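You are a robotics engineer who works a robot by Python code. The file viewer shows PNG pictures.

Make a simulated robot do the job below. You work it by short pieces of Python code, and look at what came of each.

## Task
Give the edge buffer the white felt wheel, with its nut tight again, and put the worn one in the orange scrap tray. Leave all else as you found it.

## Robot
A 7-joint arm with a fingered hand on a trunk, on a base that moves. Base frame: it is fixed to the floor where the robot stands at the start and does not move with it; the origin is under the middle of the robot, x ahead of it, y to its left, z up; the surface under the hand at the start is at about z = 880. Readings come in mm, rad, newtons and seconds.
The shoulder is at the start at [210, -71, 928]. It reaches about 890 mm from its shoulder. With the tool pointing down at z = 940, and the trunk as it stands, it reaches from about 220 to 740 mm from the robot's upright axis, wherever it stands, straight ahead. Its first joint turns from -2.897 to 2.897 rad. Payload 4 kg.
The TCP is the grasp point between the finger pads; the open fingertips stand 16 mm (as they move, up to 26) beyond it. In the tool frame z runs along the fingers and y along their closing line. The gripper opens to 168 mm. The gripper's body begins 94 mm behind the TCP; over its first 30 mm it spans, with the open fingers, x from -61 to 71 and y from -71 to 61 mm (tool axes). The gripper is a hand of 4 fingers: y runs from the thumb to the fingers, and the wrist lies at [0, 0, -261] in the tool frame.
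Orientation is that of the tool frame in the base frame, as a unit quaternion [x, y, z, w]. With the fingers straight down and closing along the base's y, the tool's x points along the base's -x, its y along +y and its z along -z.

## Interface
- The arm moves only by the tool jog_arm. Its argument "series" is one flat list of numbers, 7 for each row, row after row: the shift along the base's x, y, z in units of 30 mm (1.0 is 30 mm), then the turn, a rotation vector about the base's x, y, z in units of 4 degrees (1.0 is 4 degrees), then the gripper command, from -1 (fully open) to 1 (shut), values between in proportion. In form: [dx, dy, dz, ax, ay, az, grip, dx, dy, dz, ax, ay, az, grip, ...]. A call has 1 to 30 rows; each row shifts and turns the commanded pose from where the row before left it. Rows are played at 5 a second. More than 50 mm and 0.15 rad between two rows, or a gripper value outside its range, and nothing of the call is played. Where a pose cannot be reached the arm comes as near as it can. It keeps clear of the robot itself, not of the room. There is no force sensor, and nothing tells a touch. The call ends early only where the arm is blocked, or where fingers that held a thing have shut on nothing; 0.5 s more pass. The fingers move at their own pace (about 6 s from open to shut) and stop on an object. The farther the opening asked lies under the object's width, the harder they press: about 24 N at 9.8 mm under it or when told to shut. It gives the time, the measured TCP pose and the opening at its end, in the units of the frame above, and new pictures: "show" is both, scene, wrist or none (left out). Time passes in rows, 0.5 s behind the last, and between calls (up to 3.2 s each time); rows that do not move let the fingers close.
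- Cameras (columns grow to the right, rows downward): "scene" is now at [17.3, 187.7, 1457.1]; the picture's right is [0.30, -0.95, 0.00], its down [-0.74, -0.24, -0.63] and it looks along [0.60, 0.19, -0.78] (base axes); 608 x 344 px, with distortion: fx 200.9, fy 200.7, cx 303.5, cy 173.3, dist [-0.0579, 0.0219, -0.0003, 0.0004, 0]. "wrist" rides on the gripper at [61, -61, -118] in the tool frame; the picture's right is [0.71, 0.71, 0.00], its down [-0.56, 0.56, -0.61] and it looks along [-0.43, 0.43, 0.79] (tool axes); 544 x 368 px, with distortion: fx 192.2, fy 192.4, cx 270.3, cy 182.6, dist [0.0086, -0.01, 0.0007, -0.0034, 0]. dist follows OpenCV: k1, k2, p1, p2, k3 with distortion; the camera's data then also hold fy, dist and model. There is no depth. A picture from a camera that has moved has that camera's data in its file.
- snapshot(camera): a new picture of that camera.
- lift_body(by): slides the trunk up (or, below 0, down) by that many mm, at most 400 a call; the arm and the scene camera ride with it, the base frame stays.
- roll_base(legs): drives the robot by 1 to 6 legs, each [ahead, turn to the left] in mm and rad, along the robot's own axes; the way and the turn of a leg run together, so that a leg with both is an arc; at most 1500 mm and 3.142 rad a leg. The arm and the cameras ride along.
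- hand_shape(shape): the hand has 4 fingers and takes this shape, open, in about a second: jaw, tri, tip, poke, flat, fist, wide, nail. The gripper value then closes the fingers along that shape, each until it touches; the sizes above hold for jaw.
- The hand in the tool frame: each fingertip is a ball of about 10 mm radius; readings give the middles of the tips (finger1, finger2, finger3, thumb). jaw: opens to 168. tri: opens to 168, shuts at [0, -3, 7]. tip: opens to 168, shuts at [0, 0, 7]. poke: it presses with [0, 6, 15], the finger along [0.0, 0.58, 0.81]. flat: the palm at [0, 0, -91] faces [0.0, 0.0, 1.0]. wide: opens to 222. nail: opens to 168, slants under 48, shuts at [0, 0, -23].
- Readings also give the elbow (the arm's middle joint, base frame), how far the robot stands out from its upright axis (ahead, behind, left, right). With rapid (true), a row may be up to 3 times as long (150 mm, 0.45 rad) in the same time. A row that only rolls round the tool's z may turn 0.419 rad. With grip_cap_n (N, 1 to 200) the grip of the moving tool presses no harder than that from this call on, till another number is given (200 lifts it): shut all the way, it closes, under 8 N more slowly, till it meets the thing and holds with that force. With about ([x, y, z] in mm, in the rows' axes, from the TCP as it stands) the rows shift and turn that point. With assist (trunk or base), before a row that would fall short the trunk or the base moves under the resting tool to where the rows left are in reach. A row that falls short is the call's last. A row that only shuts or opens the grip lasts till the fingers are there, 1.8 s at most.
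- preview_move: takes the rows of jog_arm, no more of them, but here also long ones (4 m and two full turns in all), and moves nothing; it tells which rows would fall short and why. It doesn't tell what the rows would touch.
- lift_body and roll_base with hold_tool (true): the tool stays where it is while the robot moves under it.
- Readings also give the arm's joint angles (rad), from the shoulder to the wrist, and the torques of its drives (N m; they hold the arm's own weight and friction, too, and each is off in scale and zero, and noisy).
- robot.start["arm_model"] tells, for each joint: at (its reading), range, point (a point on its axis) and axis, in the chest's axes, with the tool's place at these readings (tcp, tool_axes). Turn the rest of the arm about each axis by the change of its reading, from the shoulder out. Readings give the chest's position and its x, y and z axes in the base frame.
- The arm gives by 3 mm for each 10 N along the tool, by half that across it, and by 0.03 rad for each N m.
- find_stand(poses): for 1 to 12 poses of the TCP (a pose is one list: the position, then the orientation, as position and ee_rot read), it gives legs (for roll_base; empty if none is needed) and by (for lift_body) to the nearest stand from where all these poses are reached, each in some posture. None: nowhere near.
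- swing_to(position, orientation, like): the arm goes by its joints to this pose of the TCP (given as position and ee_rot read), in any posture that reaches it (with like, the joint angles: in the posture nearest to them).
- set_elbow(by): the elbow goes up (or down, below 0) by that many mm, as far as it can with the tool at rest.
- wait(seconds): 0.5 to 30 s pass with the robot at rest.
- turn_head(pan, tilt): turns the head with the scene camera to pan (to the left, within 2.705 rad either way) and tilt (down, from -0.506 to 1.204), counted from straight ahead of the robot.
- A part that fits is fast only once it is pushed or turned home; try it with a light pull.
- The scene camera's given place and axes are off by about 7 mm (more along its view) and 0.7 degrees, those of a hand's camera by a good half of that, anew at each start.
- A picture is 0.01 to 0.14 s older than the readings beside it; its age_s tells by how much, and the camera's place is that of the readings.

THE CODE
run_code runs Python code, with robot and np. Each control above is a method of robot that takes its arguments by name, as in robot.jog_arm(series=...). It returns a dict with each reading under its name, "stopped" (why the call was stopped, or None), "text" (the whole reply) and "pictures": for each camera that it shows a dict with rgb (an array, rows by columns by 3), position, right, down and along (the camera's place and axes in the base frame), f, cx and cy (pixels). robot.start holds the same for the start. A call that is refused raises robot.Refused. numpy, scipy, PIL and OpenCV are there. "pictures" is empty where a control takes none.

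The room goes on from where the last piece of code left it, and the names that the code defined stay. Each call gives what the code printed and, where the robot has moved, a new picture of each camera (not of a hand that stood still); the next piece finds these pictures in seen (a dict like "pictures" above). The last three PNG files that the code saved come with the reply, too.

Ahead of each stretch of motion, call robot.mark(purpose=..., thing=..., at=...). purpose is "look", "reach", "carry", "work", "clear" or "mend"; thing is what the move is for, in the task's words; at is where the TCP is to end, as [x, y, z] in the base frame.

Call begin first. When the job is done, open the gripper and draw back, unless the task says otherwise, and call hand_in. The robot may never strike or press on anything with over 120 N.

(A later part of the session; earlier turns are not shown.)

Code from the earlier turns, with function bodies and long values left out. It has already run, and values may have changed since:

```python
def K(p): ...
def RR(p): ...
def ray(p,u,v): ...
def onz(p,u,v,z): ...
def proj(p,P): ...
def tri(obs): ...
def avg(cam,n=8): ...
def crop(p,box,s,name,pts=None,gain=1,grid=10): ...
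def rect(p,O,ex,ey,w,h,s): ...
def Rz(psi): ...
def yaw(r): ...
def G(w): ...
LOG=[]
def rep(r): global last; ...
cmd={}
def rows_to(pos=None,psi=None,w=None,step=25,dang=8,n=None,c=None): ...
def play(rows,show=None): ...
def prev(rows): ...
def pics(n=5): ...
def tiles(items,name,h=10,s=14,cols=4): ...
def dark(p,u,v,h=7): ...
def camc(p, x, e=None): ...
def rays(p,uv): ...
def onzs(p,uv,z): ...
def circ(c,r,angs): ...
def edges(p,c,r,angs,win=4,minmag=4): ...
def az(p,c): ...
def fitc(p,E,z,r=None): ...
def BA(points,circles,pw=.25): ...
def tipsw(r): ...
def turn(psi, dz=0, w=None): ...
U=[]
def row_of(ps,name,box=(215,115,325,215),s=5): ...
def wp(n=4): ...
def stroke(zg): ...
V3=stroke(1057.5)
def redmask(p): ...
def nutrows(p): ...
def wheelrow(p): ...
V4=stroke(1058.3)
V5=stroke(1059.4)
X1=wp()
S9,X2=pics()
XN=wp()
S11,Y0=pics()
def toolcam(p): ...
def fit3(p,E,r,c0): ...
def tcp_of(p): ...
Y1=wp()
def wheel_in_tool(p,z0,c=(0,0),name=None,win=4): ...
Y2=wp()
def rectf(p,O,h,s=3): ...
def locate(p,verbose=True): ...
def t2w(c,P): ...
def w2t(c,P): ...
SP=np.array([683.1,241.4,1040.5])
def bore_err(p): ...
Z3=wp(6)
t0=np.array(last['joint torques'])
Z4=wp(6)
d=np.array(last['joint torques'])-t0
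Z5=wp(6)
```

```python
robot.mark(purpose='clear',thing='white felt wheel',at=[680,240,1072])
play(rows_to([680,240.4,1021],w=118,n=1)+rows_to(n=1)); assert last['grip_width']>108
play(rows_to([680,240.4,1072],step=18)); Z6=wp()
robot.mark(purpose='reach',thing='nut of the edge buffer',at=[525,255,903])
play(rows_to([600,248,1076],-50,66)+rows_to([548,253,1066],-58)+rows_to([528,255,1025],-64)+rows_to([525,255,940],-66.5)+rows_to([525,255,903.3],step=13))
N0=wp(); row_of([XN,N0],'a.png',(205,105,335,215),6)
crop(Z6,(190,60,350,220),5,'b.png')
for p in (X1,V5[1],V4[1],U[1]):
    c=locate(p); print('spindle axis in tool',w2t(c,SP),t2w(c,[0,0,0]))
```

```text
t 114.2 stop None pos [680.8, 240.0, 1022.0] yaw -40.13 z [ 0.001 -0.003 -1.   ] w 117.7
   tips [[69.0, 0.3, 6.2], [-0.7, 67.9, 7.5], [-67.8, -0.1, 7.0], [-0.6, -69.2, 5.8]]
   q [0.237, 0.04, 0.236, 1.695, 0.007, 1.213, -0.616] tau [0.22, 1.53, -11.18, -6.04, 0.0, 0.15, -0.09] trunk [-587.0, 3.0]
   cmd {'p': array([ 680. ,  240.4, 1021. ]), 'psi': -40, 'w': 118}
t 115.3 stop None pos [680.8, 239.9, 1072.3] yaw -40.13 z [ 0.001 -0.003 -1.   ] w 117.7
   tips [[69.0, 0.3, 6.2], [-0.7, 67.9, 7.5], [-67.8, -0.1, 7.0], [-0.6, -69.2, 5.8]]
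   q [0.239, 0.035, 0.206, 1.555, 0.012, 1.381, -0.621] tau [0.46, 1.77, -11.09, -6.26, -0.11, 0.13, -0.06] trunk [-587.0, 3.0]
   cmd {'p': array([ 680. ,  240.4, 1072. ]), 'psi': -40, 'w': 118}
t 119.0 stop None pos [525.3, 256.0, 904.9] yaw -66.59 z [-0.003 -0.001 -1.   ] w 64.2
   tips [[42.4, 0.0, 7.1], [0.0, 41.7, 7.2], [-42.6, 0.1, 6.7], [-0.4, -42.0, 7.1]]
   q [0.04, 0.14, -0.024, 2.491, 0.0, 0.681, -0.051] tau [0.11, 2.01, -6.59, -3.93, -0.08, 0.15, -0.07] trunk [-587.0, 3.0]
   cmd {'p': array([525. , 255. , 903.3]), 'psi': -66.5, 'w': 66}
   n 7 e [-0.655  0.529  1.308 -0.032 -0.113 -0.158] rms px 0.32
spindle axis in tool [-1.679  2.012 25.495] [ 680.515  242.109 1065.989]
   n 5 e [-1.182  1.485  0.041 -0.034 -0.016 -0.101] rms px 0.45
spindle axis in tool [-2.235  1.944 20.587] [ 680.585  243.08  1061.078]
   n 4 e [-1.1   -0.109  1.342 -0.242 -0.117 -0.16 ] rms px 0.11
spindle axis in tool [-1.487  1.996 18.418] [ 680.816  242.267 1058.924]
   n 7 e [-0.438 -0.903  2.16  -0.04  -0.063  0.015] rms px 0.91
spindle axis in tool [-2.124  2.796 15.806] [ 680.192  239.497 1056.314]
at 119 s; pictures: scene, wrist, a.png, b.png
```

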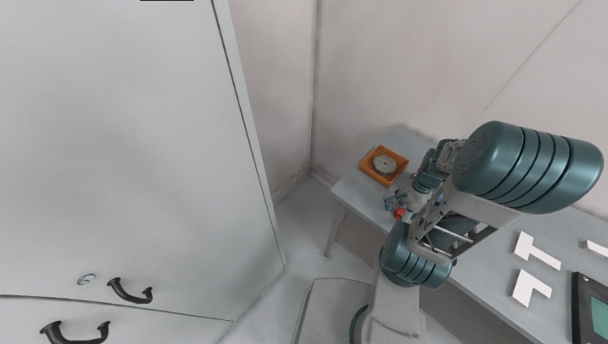

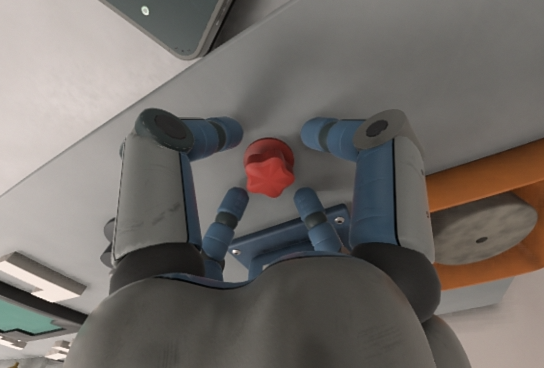

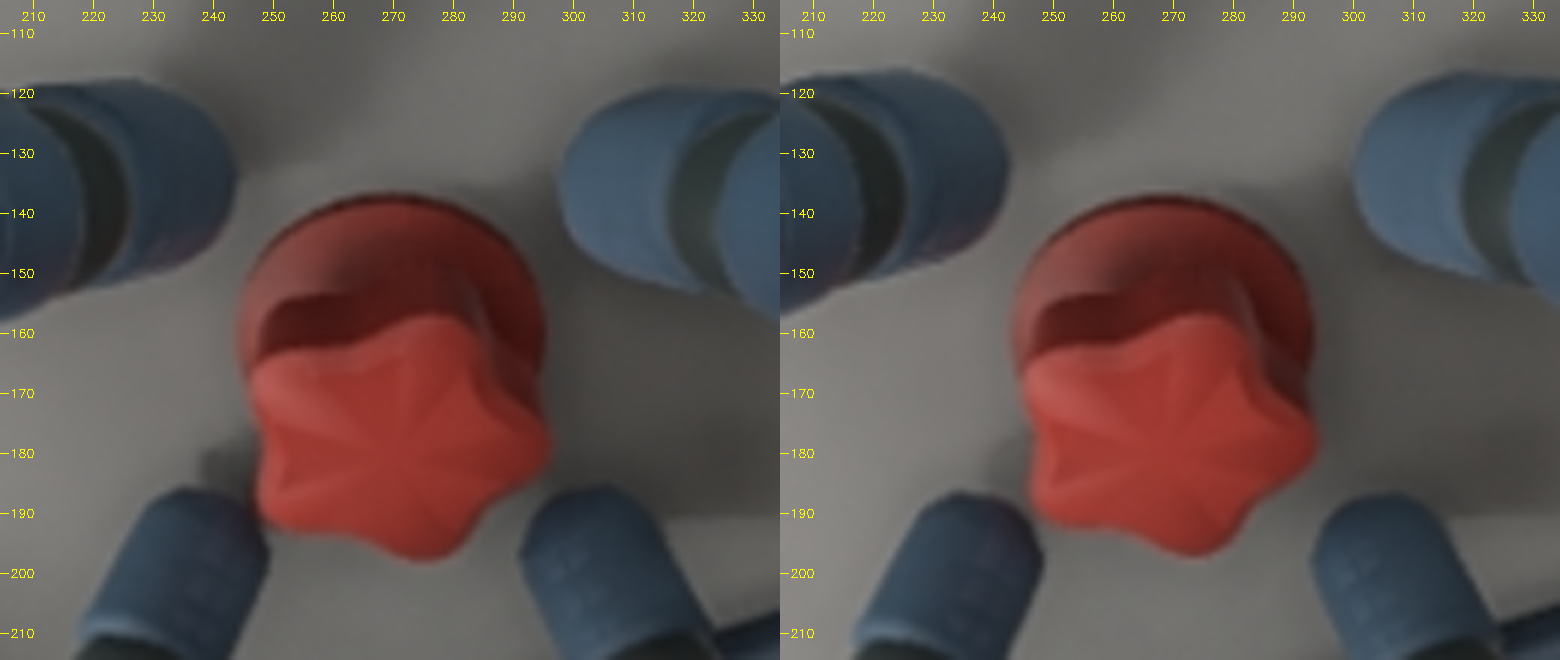

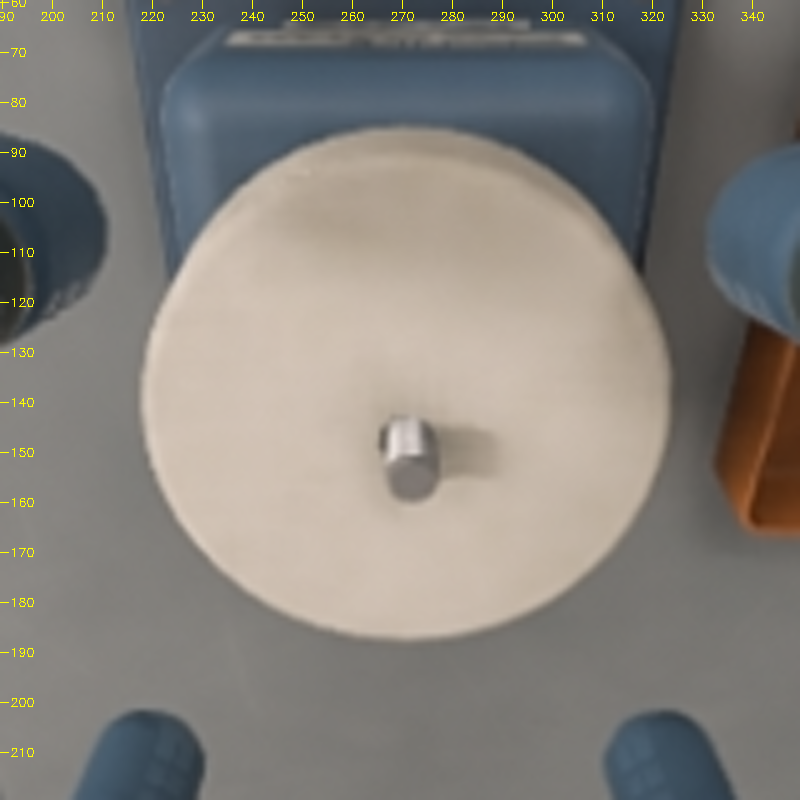

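```python
play(rows_to([524.8,254.4,903.5],w=0,n=1)+rows_to(n=1)+rows_to(n=2)); N1=wp()
assert 30<last['grip_width']<40
robot.mark(purpose='carry',thing='nut of the edge buffer',at=[680,240,1059])
play(rows_to([524.8,254.4,935],step=11)+rows_to([528,255,1035],-62)+rows_to([555,252,1082],-54)+rows_to([660,242,1092],-42)+rows_to([679.8,240.4,1084],-40)+rows_to([679.8,240.4,1071.5],n=2))
N2=wp(6); row_of([X2,N1,N2],'a.png',(235,125,305,205),7)
c=locate(N2); print(t2w(c,[0,0,0]),t2w(c,[-1.8,2.0,28.3])-SP)
def nutc(p):
    m=redmask(p)[130:205,238:302]; w=np.clip((m-.1)/.15,0,1); yy,xx=np.mgrid[130:205,238:302]; return (w*xx).sum()/w.sum(),(w*yy).sum()/w.sum(),nutrows(p)
for p in (V5[1],X1,X2,N1,N2): print(np.array(nutc(p)))
```

```text
t 121.6 stop None pos [524.7, 255.9, 904.1] yaw -66.59 z [-0.003 -0.001 -1.   ] w 31.9
   tips [[24.0, 0.1, 6.2], [-0.5, 27.6, 5.3], [-26.5, -0.9, 5.4], [0.2, -21.7, 6.2]]
   q [0.042, 0.14, -0.028, 2.492, 0.0, 0.681, -0.054] tau [0.65, 1.8, -6.48, -4.17, -0.09, 0.12, -0.02] trunk [-587.0, 3.0]
   cmd {'p': array([524.8, 254.4, 903.5]), 'psi': -66.5, 'w': 0}
t 125.9 stop None pos [679.7, 239.7, 1072.0] yaw -39.99 z [ 0.002 -0.005 -1.   ] w 32.3
   tips [[22.5, -0.3, 6.5], [-0.1, 27.4, 5.4], [-26.5, -0.9, 5.4], [0.2, -21.7, 6.2]]
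   q [0.243, 0.023, 0.201, 1.566, 0.03, 1.375, -0.628] tau [1.04, 1.83, -11.6, -6.18, -0.04, 0.07, -0.12] trunk [-587.0, 3.0]
   cmd {'p': array([ 679.8,  240.4, 1071.5]), 'psi': -40, 'w': 0}
   n 13 e [-0.91   1.146  2.18   0.099 -0.131 -0.057] rms px 0.09
[ 679.609  239.902 1073.553] [-0.784 -1.295  4.755]
[270.182 169.102 135.768]
[270.199 169.125 135.93 ]
[270.067 169.351 136.547]
[271.999 172.844 139.048]
[271.958 172.711 139.394]
at 126 s; pictures: scene, wrist, a.png
```

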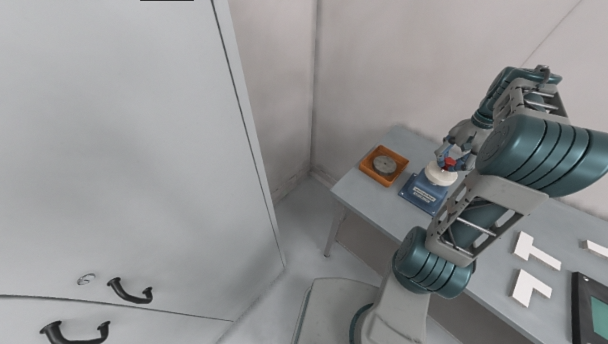

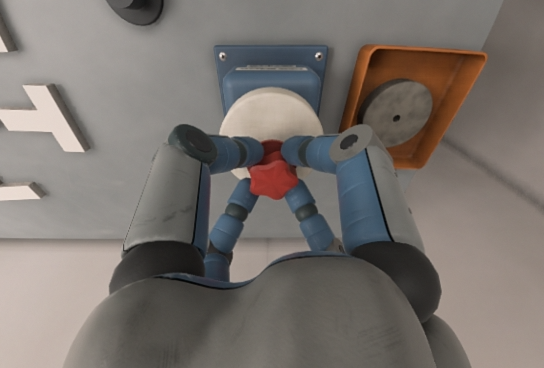

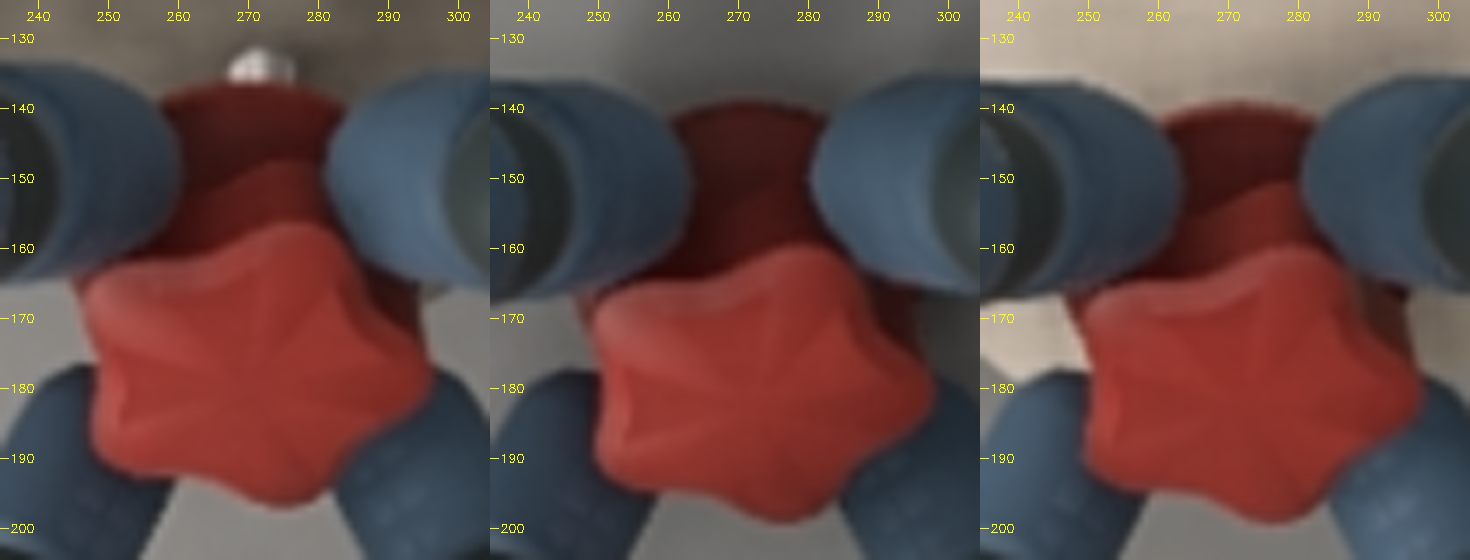

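```python
NB=np.array([-3.0,5.15,28.3])
d=t2w(c,NB)-SP; print(d)
play(rows_to(cmd['p']+[-d[0],-d[1],-2.0],n=1)); N3=wp(6); c=locate(N3); d=t2w(c,NB)-SP; print(d,np.array(nutc(N3)))
```

```text
[2.162 0.343 4.75 ]
t 126.7 stop None pos [678.4, 239.2, 1071.8] yaw -39.99 z [ 0.002 -0.005 -1.   ] w 32.3
   tips [[22.5, -0.3, 6.5], [-0.1, 27.4, 5.4], [-26.5, -0.9, 5.4], [0.2, -21.7, 6.2]]
   q [0.243, 0.023, 0.192, 1.581, 0.028, 1.368, -0.625] tau [0.23, 1.67, -10.97, -6.32, -0.03, 0.16, -0.06] trunk [-587.0, 3.0]
   cmd {'p': array([ 677.638,  240.057, 1069.5  ]), 'psi': -40, 'w': 0}
   n 13 e [-0.784  0.71   1.947  0.06  -0.108  0.014] rms px 0.12
[-0.041  0.555  2.59 ] [271.914 172.652 139.33 ]
at 127 s; pictures: scene, wrist
```

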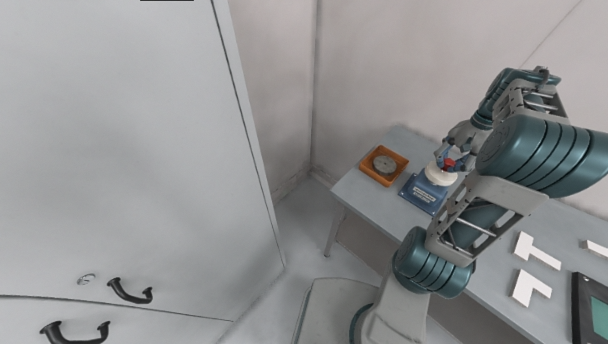

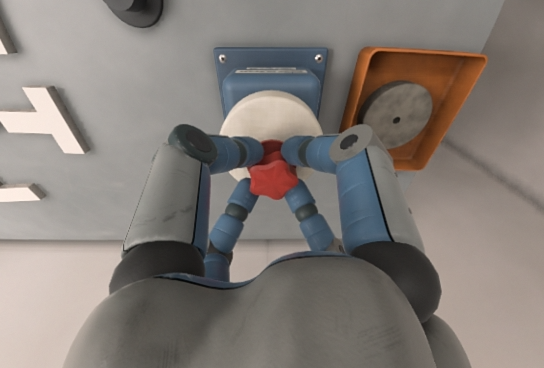

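```python
t0=np.mean([r['joint torques'] for r in LOG[-2:]],0)
play(rows_to(cmd['p']+[-.1,-.2,-6.5],n=3)); d=np.array(last['joint torques'])-t0; print(d)
N4=wp(); c=locate(N4); print(t2w(c,NB)-SP,np.array(nutc(N4)))
if d[2]+d[3]<1.5:
    play(rows_to(cmd['p']+[0,0,-6.5],n=2)); d=np.array(last['joint torques'])-t0; print(d)
    N5=wp(); c=locate(N5); print(t2w(c,NB)-SP,np.array(nutc(N5)))
    row_of([N3,N4,N5],'a.png',(205,85,335,215),4)
```

```text
t 127.8 stop None pos [678.3, 239.6, 1069.1] yaw -40.13 z [ 0.006 -0.002 -1.   ] w 32.4
   tips [[22.5, -0.3, 6.5], [-0.1, 27.4, 5.4], [-26.5, -0.9, 5.4], [0.2, -21.7, 6.2]]
   q [0.244, 0.024, 0.194, 1.59, 0.021, 1.354, -0.621] tau [0.67, 1.9, -7.46, -3.2, -0.12, 0.21, -0.03] trunk [-587.0, 3.0]
   cmd {'p': array([ 677.538,  239.857, 1063.   ]), 'psi': -40, 'w': 0}
[ 0.035  0.15   3.825  3.05  -0.085  0.095  0.06 ]
   n 13 e [-0.926 -1.272  0.149 -0.066 -0.01   0.029] rms px 0.12
[ 0.72  -0.339  0.16 ] [271.83  173.05  139.528]
at 128 s; pictures: scene, wrist
```

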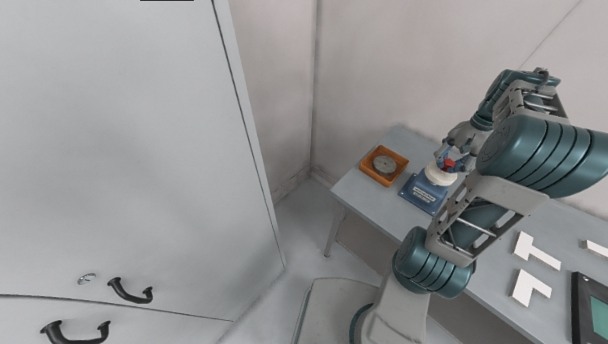

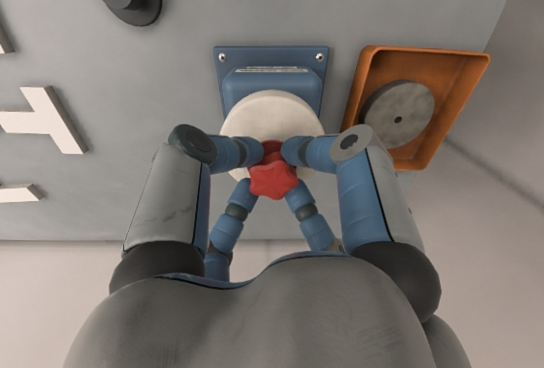

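```python
def near_fit(p,zb,c0):
    T=toolcam(p); angs=np.arange(-45-42,-45+43,2.)
    E=edges(T,[*c0,zb],50,angs,3); x,e=fitc(T,E,zb,50)
    E=edges(T,[*x[:2],zb],50,angs,1.3); x,e=fitc(T,E,zb,50); return x[:2],e,E
def flange(p,c0,z=28.3):
    T=toolcam(p); angs=np.arange(-45-22,-45+23,2.)
    E=edges(T,[*c0,z],21,angs,2.5); x,e=fitc(T,E,z,21); return x[:2],E
for nm,p in dict(Y0=Y0,Y1=Y1,X1=X1,X2=X2,V51=V5[1],V41=V4[1],V31=V3[1],U1=U[1],Z6=Z6,N2=N2,N3=N3,N4=N4).items():
    c=locate(p,False); s=w2t(c,SP+[0,0,-39.5]); x,e,E=near_fit(p,s[2],s[:2])
    out=[nm,'spindle',s,'wheel',x,'wheel world',t2w(c,[*x,s[2]])-SP]
    if nm[0] in 'XVUN':
        f,E2=flange(p,(-3,5) if nm[0]=='N' else (-1.8,2)); out+=['flange',f,t2w(c,[*f,28.3])-SP]
    print(*out)
c=locate(Z6); print(onz(c,271.3,154.9,1040.5)-SP)
row_of([X1,N3,N4],'a.png',(235,125,305,205),7)
crop(N4,(205,80,335,210),7,'b.png',pts=np.vstack([E,E2]))
S16=avg('scene',10); crop(S16,(415,140,475,195),14,'c.png')
```

```text
Y0 spindle [ 0.796  2.83  60.947] wheel [1.263 2.806] wheel world [ -0.373   0.282 -39.5  ]
Y1 spindle [-0.619  1.375 22.886] wheel [-0.306  1.193] wheel world [ -0.357   0.063 -39.501]
X1 spindle [-1.656  1.909 64.995] wheel [-1.021  1.558] wheel world [ -0.578   0.439 -39.501] flange [-0.918  1.371] [-0.886  0.438 -2.807]
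X2 spindle [ 0.234  2.477 96.74 ] wheel [-0.061  1.995] wheel world [ -0.326  -0.462 -39.499] flange [-1.449  1.282] [-0.41  -1.859 28.945]
V51 spindle [-2.093  1.925 60.087] wheel [-1.181  1.702] wheel world [ -0.465   0.815 -39.503] flange [-0.75   1.614] [-0.715  1.311 -7.719]
V41 spindle [-1.537  2.082 57.917] wheel [-1.35   1.721] wheel world [ -0.399   0.08  -39.499] flange [-0.537  1.426] [-0.834  0.761 -9.88 ]
V31 spindle [-2.965  1.684 56.347] wheel [-1.99   1.213] wheel world [ -0.723   0.806 -39.498] flange [-0.841  0.95 ] [ -1.228   1.836 -11.45 ]
U1 spindle [-2.288  2.784 55.306] wheel [-1.96  2.43] wheel world [ -0.432  -0.216 -39.499] flange [-0.831  1.586] [ -1.682  -0.659 -12.489]
Z6 spindle [-0.511  2.551 72.476] wheel [-0.353  1.972] wheel world [ -0.493  -0.342 -39.498]
N2 spindle [-1.344  3.657 72.548] wheel [-1.369  2.92 ] wheel world [ -0.455  -0.58  -39.497] flange [-2.478  4.166] [ 1.129 -0.073  4.751]
N3 spindle [-3.164  4.936 70.393] wheel [-3.04  4.36] wheel world [ -0.466  -0.36  -39.498] flange [-2.58   4.062] [-1.063 -0.007  2.592]
N4 spindle [-1.955  4.9   67.953] wheel [-1.887  4.282] wheel world [ -0.45   -0.43  -39.501] flange [-2.862  4.068] [-0.082 -1.077  0.157]
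   n 12 e [-1.598 -0.087  2.098  0.048 -0.021 -0.02 ] rms px 0.10
[-1.094 -0.365  0.   ]
at 128 s; pictures: a.png, b.png, c.png
```

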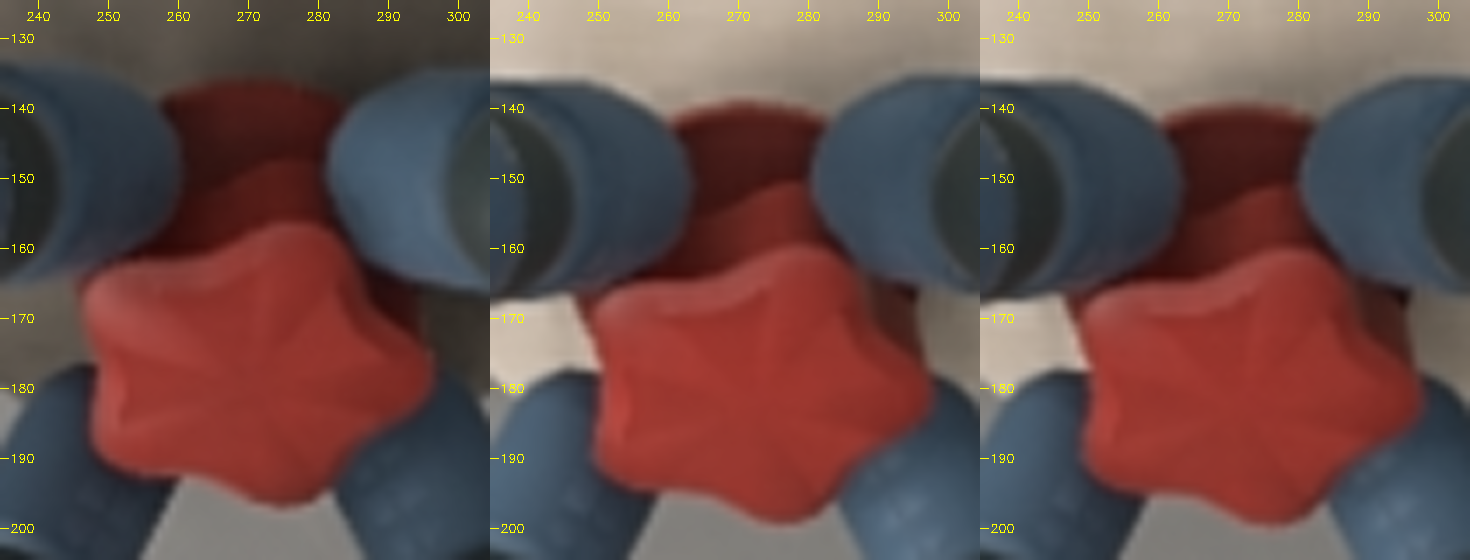

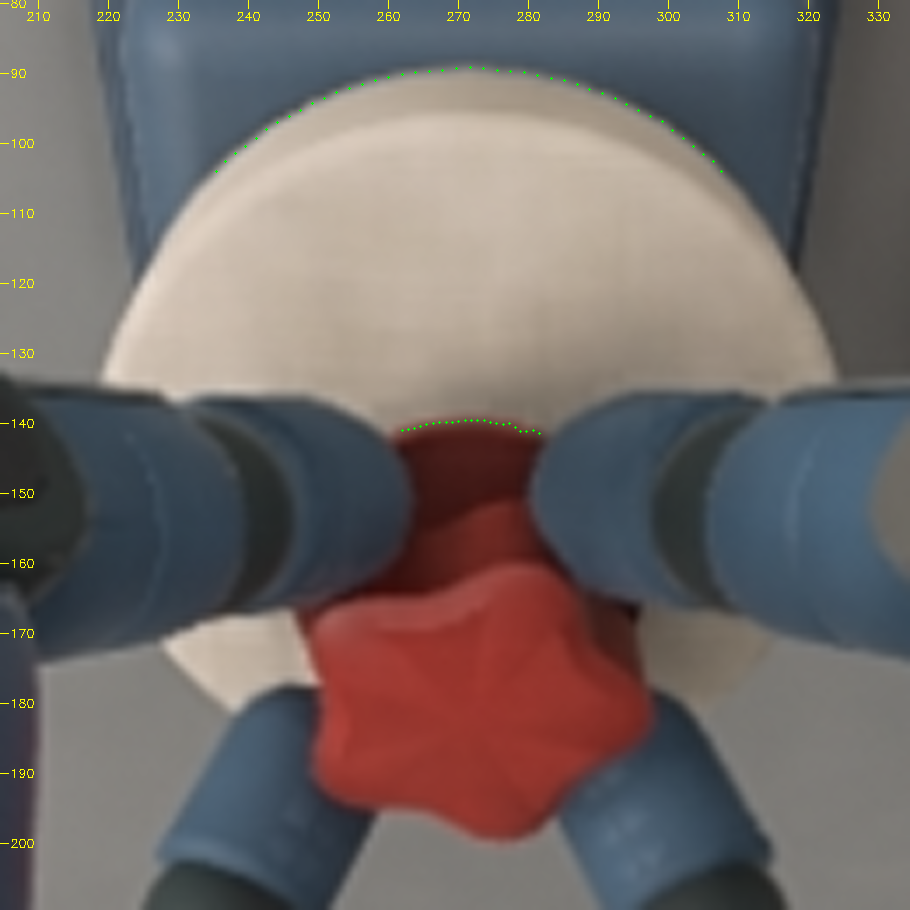

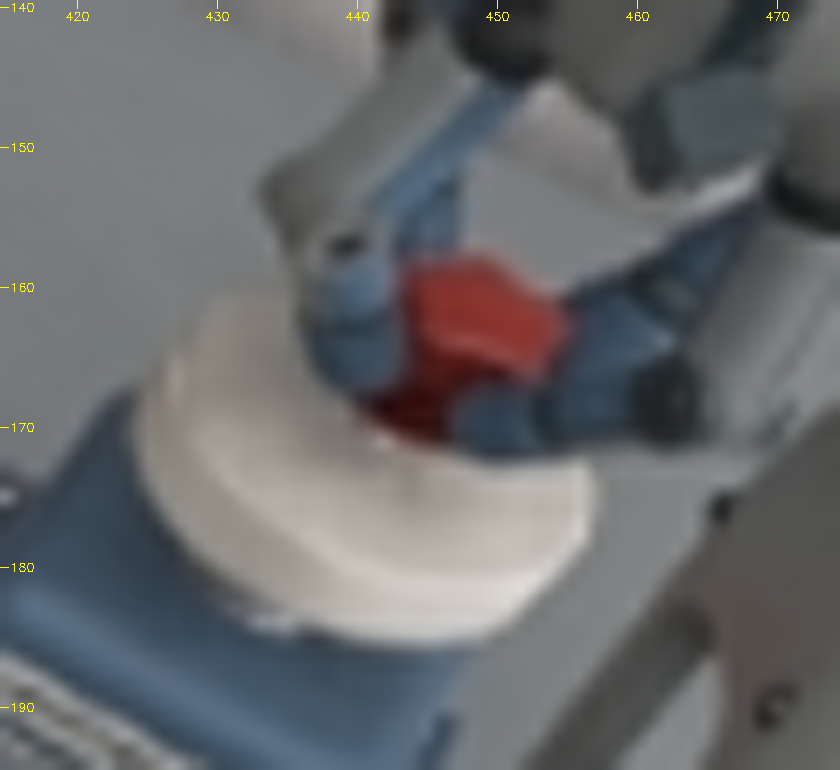

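```python
def nut_err(p):
    c=locate(p,False); f,_=flange(p,(-3,5)); a=t2w(c,[f[0]-.9,f[1]+.4,28.3])-SP; b=t2w(c,NB)-SP; print('   err',a,b,'tau',np.array(p['r']['joint torques'])-t0); return (a+b)/2
play(rows_to(cmd['p']+[-.9,.9,3.0],n=1)); N5=wp(6); e=nut_err(N5)
```

```text
t 128.6 stop None pos [677.6, 238.6, 1066.5] yaw -39.99 z [-0.    -0.006 -1.   ] w 32.4
   tips [[22.5, -0.3, 6.5], [-0.1, 27.4, 5.4], [-26.5, -0.9, 5.4], [0.2, -21.7, 6.2]]
   q [0.243, 0.023, 0.194, 1.593, 0.024, 1.354, -0.623] tau [0.43, 1.62, -11.13, -6.35, 0.02, 0.15, -0.09] trunk [-587.0, 3.0]
   cmd {'p': array([ 676.638,  240.757, 1066.   ]), 'psi': -40, 'w': 0}
   err [-0.182 -0.653 -1.312] [-0.216  0.298 -1.317] tau [-0.205 -0.13   0.155 -0.1    0.055  0.035  0.   ]
at 129 s; pictures: scene, wrist
```

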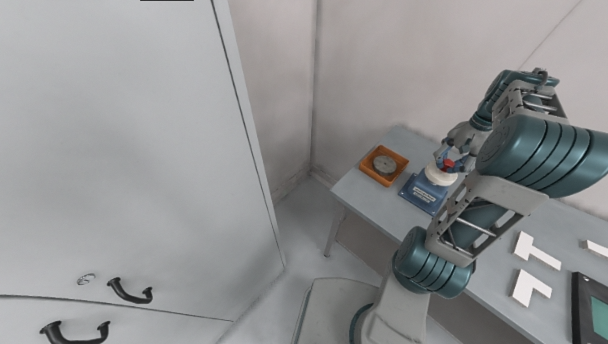

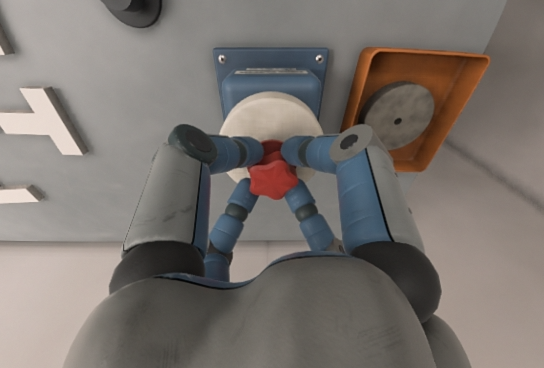

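```python
play(rows_to(cmd['p']+[0,0,-4.0],n=2)); N6=wp(); e=nut_err(N6); d=np.array(last['joint torques'])-t0
if d[2]+d[3]<2:
    play(rows_to(cmd['p']+[0,0,-5.5],n=2)); N7=wp(); e=nut_err(N7)
```

```text
t 129.5 stop None pos [677.1, 240.8, 1062.1] yaw -39.99 z [-0.    -0.006 -1.   ] w 32.4
   tips [[22.5, -0.3, 6.5], [-0.1, 27.4, 5.4], [-26.5, -0.9, 5.4], [0.2, -21.7, 6.2]]
   q [0.241, 0.023, 0.194, 1.606, 0.024, 1.34, -0.621] tau [0.52, 1.86, -11.39, -6.15, -0.12, 0.14, -0.04] trunk [-587.0, 3.0]
   cmd {'p': array([ 676.638,  240.757, 1062.   ]), 'psi': -40, 'w': 0}
   err [-0.434  0.307 -5.17 ] [-0.523  1.    -5.174] tau [-0.115  0.11  -0.105  0.1   -0.085  0.025  0.05 ]
t 130.5 stop None pos [677.1, 241.2, 1059.2] yaw -40.35 z [ 0.004 -0.001 -1.   ] w 32.4
   tips [[22.5, -0.3, 6.5], [-0.1, 27.4, 5.4], [-26.5, -0.9, 5.4], [0.0, -21.8, 6.4]]
   q [0.241, 0.024, 0.195, 1.616, 0.019, 1.326, -0.618] tau [0.58, 1.84, -9.3, -4.37, -0.18, 0.26, -0.01] trunk [-587.0, 3.0]
   cmd {'p': array([ 676.638,  240.757, 1056.5  ]), 'psi': -40, 'w': 0}
   err [-0.174  0.437 -8.489] [-0.205  0.604 -8.49 ] tau [-0.055  0.09   1.985  1.88  -0.145  0.145  0.08 ]
at 130 s; pictures: scene, wrist
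```

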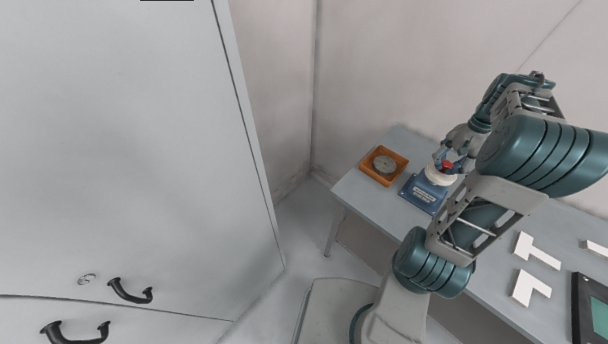

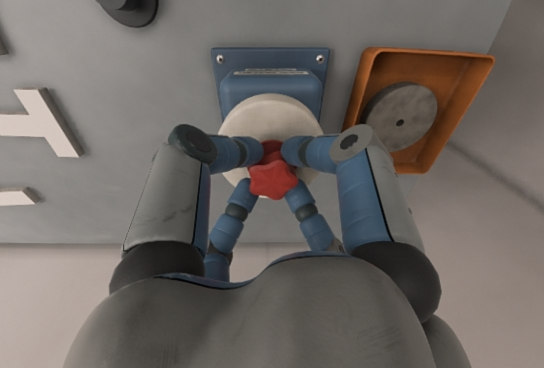

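```python
robot.mark(purpose='work',thing='nut of the edge buffer',at=[680.5,240.5,1053])
AX=np.array([680.3,241.0]); off=np.array([-1.95,3.1,0])
def about_rows(psi1,z1):
    rows=[]; p0,z0=cmd['psi'],cmd['p'][2]; n=int(np.ceil(abs(psi1-p0)/8.3))
    for k in range(1,n+1):
        ps=p0+(psi1-p0)*k/n; o=Rz(ps).apply(off); rows+=rows_to([*(AX-o[:2]),z0+(z1-z0)*k/n],ps,n=1)
    return rows
play(about_rows(-139,1056.6)); M1=wp()
assert abs(last['joint torques'][6])<.5
play(about_rows(-246,1056.4)); M2=wp()
row_of([N7,M1,M2],'a.png',(205,85,335,215),4)
```

```text
t 133.4 stop None pos [680.4, 243.9, 1059.1] yaw -139.14 z [ 0.002  0.001 -1.   ] w 32.0
   tips [[22.5, -0.3, 6.5], [-0.1, 27.4, 5.4], [-26.5, -0.9, 5.4], [0.0, -21.8, 6.4]]
   q [0.016, 0.349, 0.239, 1.56, -0.003, 1.34, 1.033] tau [0.08, 1.79, -9.83, -4.0, -0.04, 0.31, 0.0] trunk [-587.0, 3.0]
   cmd {'p': array([ 679.738,  244.619, 1056.6  ]), 'psi': -139.0, 'w': 0}
t 136.6 stop None pos [685.3, 239.3, 1057.8] yaw 113.67 z [-0.002  0.001 -1.   ] w 31.8
   tips [[22.5, -0.3, 6.5], [-0.1, 27.4, 5.4], [-26.5, -0.9, 5.4], [0.0, -21.8, 6.4]]
   q [-0.178, 0.63, 0.312, 1.463, -0.012, 1.368, 2.827] tau [0.98, 2.36, -11.21, -5.41, 0.18, -0.2, -0.05] trunk [-587.0, 3.0]
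   cmd {'p': array([ 683.925,  240.479, 1056.4  ]), 'psi': -246.0, 'w': 0}
at 137 s; pictures: scene, wrist, a.png
```

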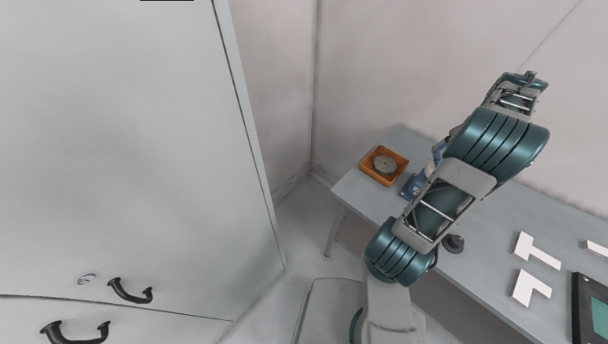

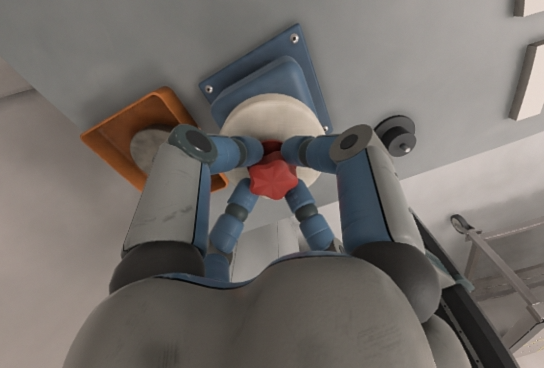

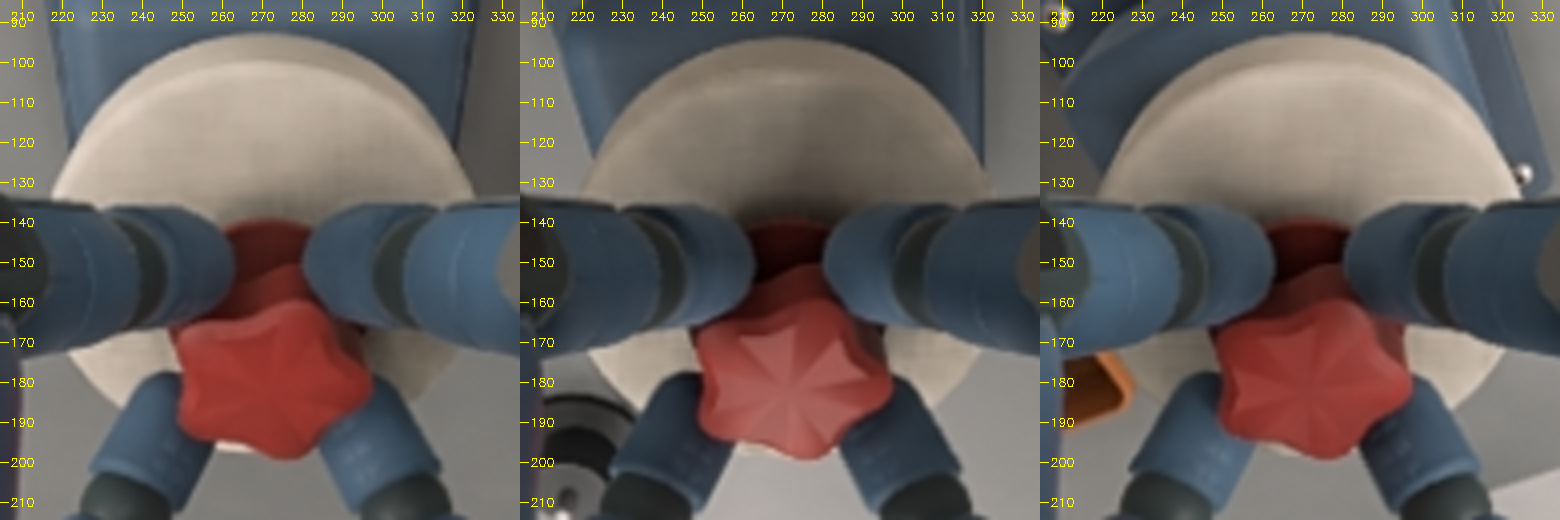

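```python
C=np.array([680.7,240.2])
def regrip(zg):
    play(rows_to([*cmd['p'][:2],zg],w=58,n=1)+rows_to(n=1)); assert last['grip_width']>52
    rows=[]
    if np.linalg.norm(cmd['p'][:2]-C)>.01: rows=rows_to([*C,zg],cmd['psi']+8,n=1)
    play(rows+turn(96)); a=wp()
    play(rows_to(w=0,n=1)); assert last['grip_width']<40
    return a
def tstroke(zg):
    out=[regrip(zg)]
    play(turn(-75,-1.0)); out.append(wp())
    if last['joint torques'][6]>.2: return out
    play(turn(-246,-.8)); out.append(wp()); return out
T2=tstroke(1058.3); row_of(T2,'a.png',(205,85,335,215),4)
```

```text
t 137.5 stop None pos [685.3, 239.0, 1057.8] yaw 113.67 z [-0.002  0.001 -1.   ] w 59.2
   tips [[37.8, 0.1, 7.0], [0.3, 40.1, 5.4], [-40.1, -0.1, 6.0], [0.5, -38.7, 6.3]]
   q [-0.18, 0.63, 0.309, 1.464, -0.01, 1.368, 2.824] tau [0.76, 1.7, -12.99, -6.67, -0.11, 0.12, -0.1] trunk [-587.0, 3.0]
   cmd {'p': array([ 683.925,  240.479, 1058.3  ]), 'psi': -246.0, 'w': 58}
t 142.0 stop None pos [680.9, 239.7, 1059.0] yaw 96.49 z [ 0.003 -0.003 -1.   ] w 58.7
   tips [[37.8, 0.1, 7.0], [0.0, 39.4, 5.8], [-39.7, -0.6, 5.2], [0.5, -38.7, 6.3]]
   q [0.557, -0.422, 0.25, 1.545, 0.019, 1.347, -2.871] tau [0.77, 2.1, -12.04, -6.13, -0.14, -0.06, -0.01] trunk [-587.0, 3.0]
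   cmd {'p': array([ 680.7,  240.2, 1058.3]), 'psi': 96, 'w': 58}
t 144.0 stop None pos [680.9, 239.2, 1058.8] yaw 96.00 z [ 0.003 -0.003 -1.   ] w 33.5
   tips [[24.0, 0.2, 6.3], [-0.4, 26.7, 6.3], [-26.3, 0.1, 5.7], [0.0, -23.9, 5.9]]
   q [0.557, -0.421, 0.25, 1.546, 0.019, 1.344, -2.864] tau [0.04, 1.47, -12.47, -6.2, -0.13, 0.34, -0.08] trunk [-587.0, 3.0]
   cmd {'p': array([ 680.7,  240.2, 1058.3]), 'psi': 96, 'w': 0}
t 146.7 stop None pos [681.4, 241.5, 1057.4] yaw -75.21 z [-0.007 -0.002 -1.   ] w 33.6
   tips [[24.0, 0.2, 6.3], [0.3, 25.5, 6.9], [-26.3, 0.1, 5.7], [0.0, -23.9, 5.9]]
   q [0.169, 0.136, 0.218, 1.593, -0.002, 1.337, -0.024] tau [2.14, 2.84, -12.06, -7.03, 0.33, -0.55, 0.01] trunk [-587.0, 3.0]
   cmd {'p': array([ 680.7,  240.2, 1057.3]), 'psi': -75, 'w': 0}
t 149.3 stop None pos [683.1, 239.0, 1056.6] yaw 113.92 z [ 0.001  0.002 -1.   ] w 33.8
   tips [[24.0, 0.2, 6.3], [0.3, 25.5, 6.9], [-26.3, 0.1, 5.7], [0.0, -23.9, 5.9]]
   q [-0.183, 0.635, 0.302, 1.482, -0.014, 1.356, 2.824] tau [1.73, 2.0, -13.03, -6.63, 0.13, 0.66, -0.05] trunk [-587.0, 3.0]
   cmd {'p': array([ 680.7,  240.2, 1056.5]), 'psi': -246, 'w': 0}
at 149 s; pictures: scene, wrist, a.png
```

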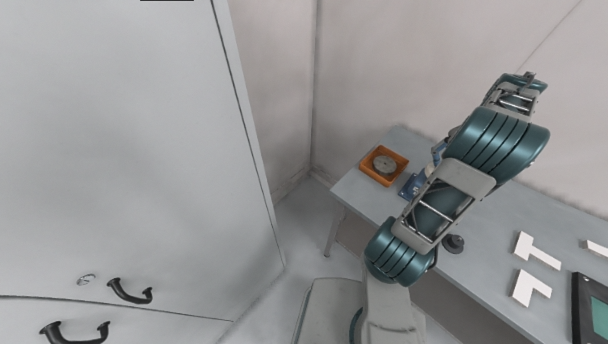

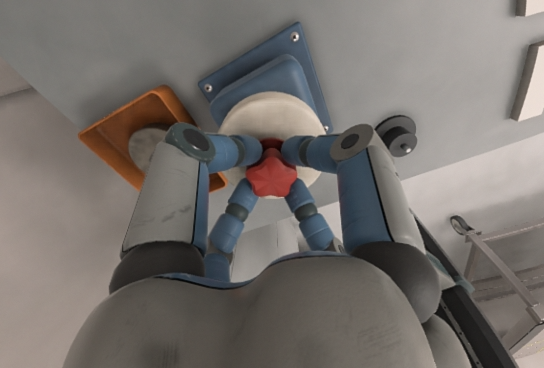

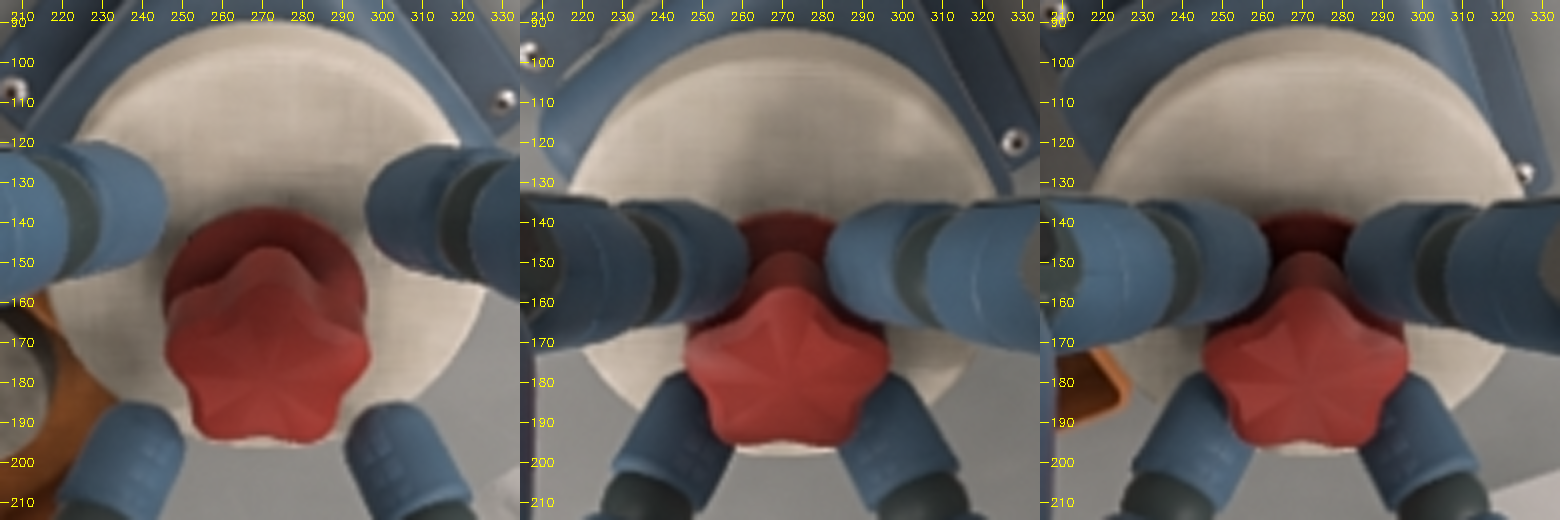

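```python
T3=tstroke(1057.0)
if last['joint torques'][6]<.12:
    T4=tstroke(1055.7); row_of([T3[0],T4[0],T4[-1]],'a.png',(205,85,335,215),4)
```

```text
t 150.5 stop None pos [680.1, 239.9, 1058.8] yaw 113.99 z [-0.002  0.001 -1.   ] w 59.7
   tips [[37.8, 0.8, 6.6], [0.1, 38.9, 7.0], [-39.2, 0.5, 6.0], [-0.3, -39.2, 7.0]]
   q [-0.182, 0.634, 0.302, 1.48, -0.012, 1.361, 2.82] tau [0.39, 1.71, -12.39, -6.35, -0.08, 0.04, -0.04] trunk [-587.0, 3.0]
   cmd {'p': array([ 680.7,  240.2, 1057. ]), 'psi': -246, 'w': 58}
t 154.8 stop None pos [681.1, 239.9, 1057.8] yaw 96.32 z [ 0.001  0.001 -1.   ] w 59.3
   tips [[37.8, 0.8, 6.6], [0.1, 38.9, 7.0], [-38.4, -0.2, 5.5], [-0.3, -39.2, 7.0]]
   q [0.562, -0.422, 0.25, 1.55, 0.002, 1.342, -2.855] tau [0.3, 2.41, -11.52, -6.31, 0.03, 0.15, 0.0] trunk [-587.0, 3.0]
   cmd {'p': array([ 680.7,  240.2, 1057. ]), 'psi': 96, 'w': 58}
t 156.7 stop None pos [681.2, 239.6, 1056.7] yaw 95.91 z [ 0.001  0.001 -1.   ] w 34.7
   tips [[24.8, -0.4, 5.7], [0.3, 25.8, 5.8], [-25.8, -0.5, 5.7], [0.0, -24.9, 5.9]]
   q [0.562, -0.421, 0.25, 1.55, 0.0, 1.34, -2.85] tau [0.57, 1.73, -12.56, -6.14, -0.22, 0.53, -0.03] trunk [-587.0, 3.0]
   cmd {'p': array([ 680.7,  240.2, 1057. ]), 'psi': 96, 'w': 0}
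t 159.3 stop None pos [679.8, 240.6, 1055.9] yaw -75.30 z [-0.004  0.001 -1.   ] w 35.1
   tips [[23.7, 0.8, 5.8], [0.3, 25.8, 5.8], [-25.8, -0.5, 5.7], [0.4, -23.7, 5.3]]
   q [0.175, 0.133, 0.218, 1.597, -0.012, 1.332, -0.016] tau [2.28, 3.43, -11.63, -6.5, 0.39, -0.45, 0.03] trunk [-587.0, 3.0]
   cmd {'p': array([ 680.7,  240.2, 1056. ]), 'psi': -75, 'w': 0}
t 161.9 stop None pos [681.6, 240.5, 1055.3] yaw 113.67 z [ 0.003  0.001 -1.   ] w 35.1
   tips [[23.7, 0.8, 5.8], [0.3, 25.8, 5.8], [-25.8, -0.5, 5.7], [0.4, -23.7, 5.3]]
   q [-0.182, 0.63, 0.3, 1.487, -0.009, 1.351, 2.826] tau [1.29, 2.7, -12.49, -5.41, 0.26, 0.51, 0.01] trunk [-587.0, 3.0]
   cmd {'p': array([ 680.7,  240.2, 1055.2]), 'psi': -246, 'w': 0}
t 163.1 stop None pos [682.1, 238.4, 1056.1] yaw 113.99 z [ 0.003  0.001 -1.   ] w 59.6
   tips [[38.7, 0.1, 6.1], [-0.3, 37.7, 6.0], [-38.7, 0.5, 5.8], [0.0, -39.0, 6.6]]
   q [-0.18, 0.628, 0.298, 1.487, -0.005, 1.354, 2.815] tau [0.31, 1.89, -12.19, -6.3, -0.08, 0.0, -0.08] trunk [-587.0, 3.0]
   cmd {'p': array([ 680.7,  240.2, 1055.7]), 'psi': -246, 'w': 58}
t 167.7 stop None pos [682.0, 238.0, 1055.7] yaw 96.00 z [ 0.003  0.    -1.   ] w 59.7
   tips [[39.0, 0.2, 6.6], [-0.3, 37.7, 6.0], [-37.7, -0.2, 5.6], [0.0, -39.0, 6.6]]
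   q [0.565, -0.426, 0.248, 1.559, 0.005, 1.332, -2.854] tau [-0.48, 1.72, -11.81, -6.13, -0.07, 0.07, -0.07] trunk [-587.0, 3.0]
   cmd {'p': array([ 680.7,  240.2, 1055.7]), 'psi': 96, 'w': 58}
t 170.2 stop None pos [682.2, 240.0, 1054.6] yaw 96.00 z [ 0.001 -0.001 -1.   ] w 35.3
   tips [[23.8, -0.8, 6.3], [0.1, 25.3, 6.0], [-26.9, -0.1, 6.2], [0.4, -25.4, 6.0]]
   q [0.564, -0.426, 0.25, 1.557, 0.007, 1.333, -2.854] tau [0.23, 2.14, -13.55, -8.3, -0.1, -0.02, -0.06] trunk [-587.0, 3.0]
   cmd {'p': array([ 680.7,  240.2, 1055.7]), 'psi': 96, 'w': 0}
t 172.9 stop None pos [680.6, 241.1, 1054.3] yaw -75.30 z [ 0.002  0.003 -1.   ] w 35.7
   tips [[23.8, -0.8, 6.3], [0.1, 25.3, 6.0], [-25.9, -0.1, 5.9], [0.4, -25.4, 6.0]]
   q [0.173, 0.134, 0.215, 1.609, -0.01, 1.318, -0.017] tau [2.52, 3.05, -13.0, -8.56, 0.42, -0.98, -0.1] trunk [-587.0, 3.0]
   cmd {'p': array([ 680.7,  240.2, 1054.7]), 'psi': -75, 'w': 0}
t 175.7 stop None pos [680.7, 239.9, 1053.9] yaw 113.92 z [ 0.001  0.002 -1.   ] w 35.7
   tips [[23.3, -0.1, 5.1], [0.1, 25.3, 6.0], [-25.9, -0.1, 5.9], [0.4, -25.4, 6.0]]
   q [-0.178, 0.63, 0.3, 1.494, -0.014, 1.347, 2.824] tau [1.41, 2.1, -14.67, -7.81, 0.23, 0.28, -0.04] trunk [-587.0, 3.0]
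   cmd {'p': array([ 680.7,  240.2, 1053.9]), 'psi': -246, 'w': 0}
at 176 s; pictures: scene, wrist, a.png
```

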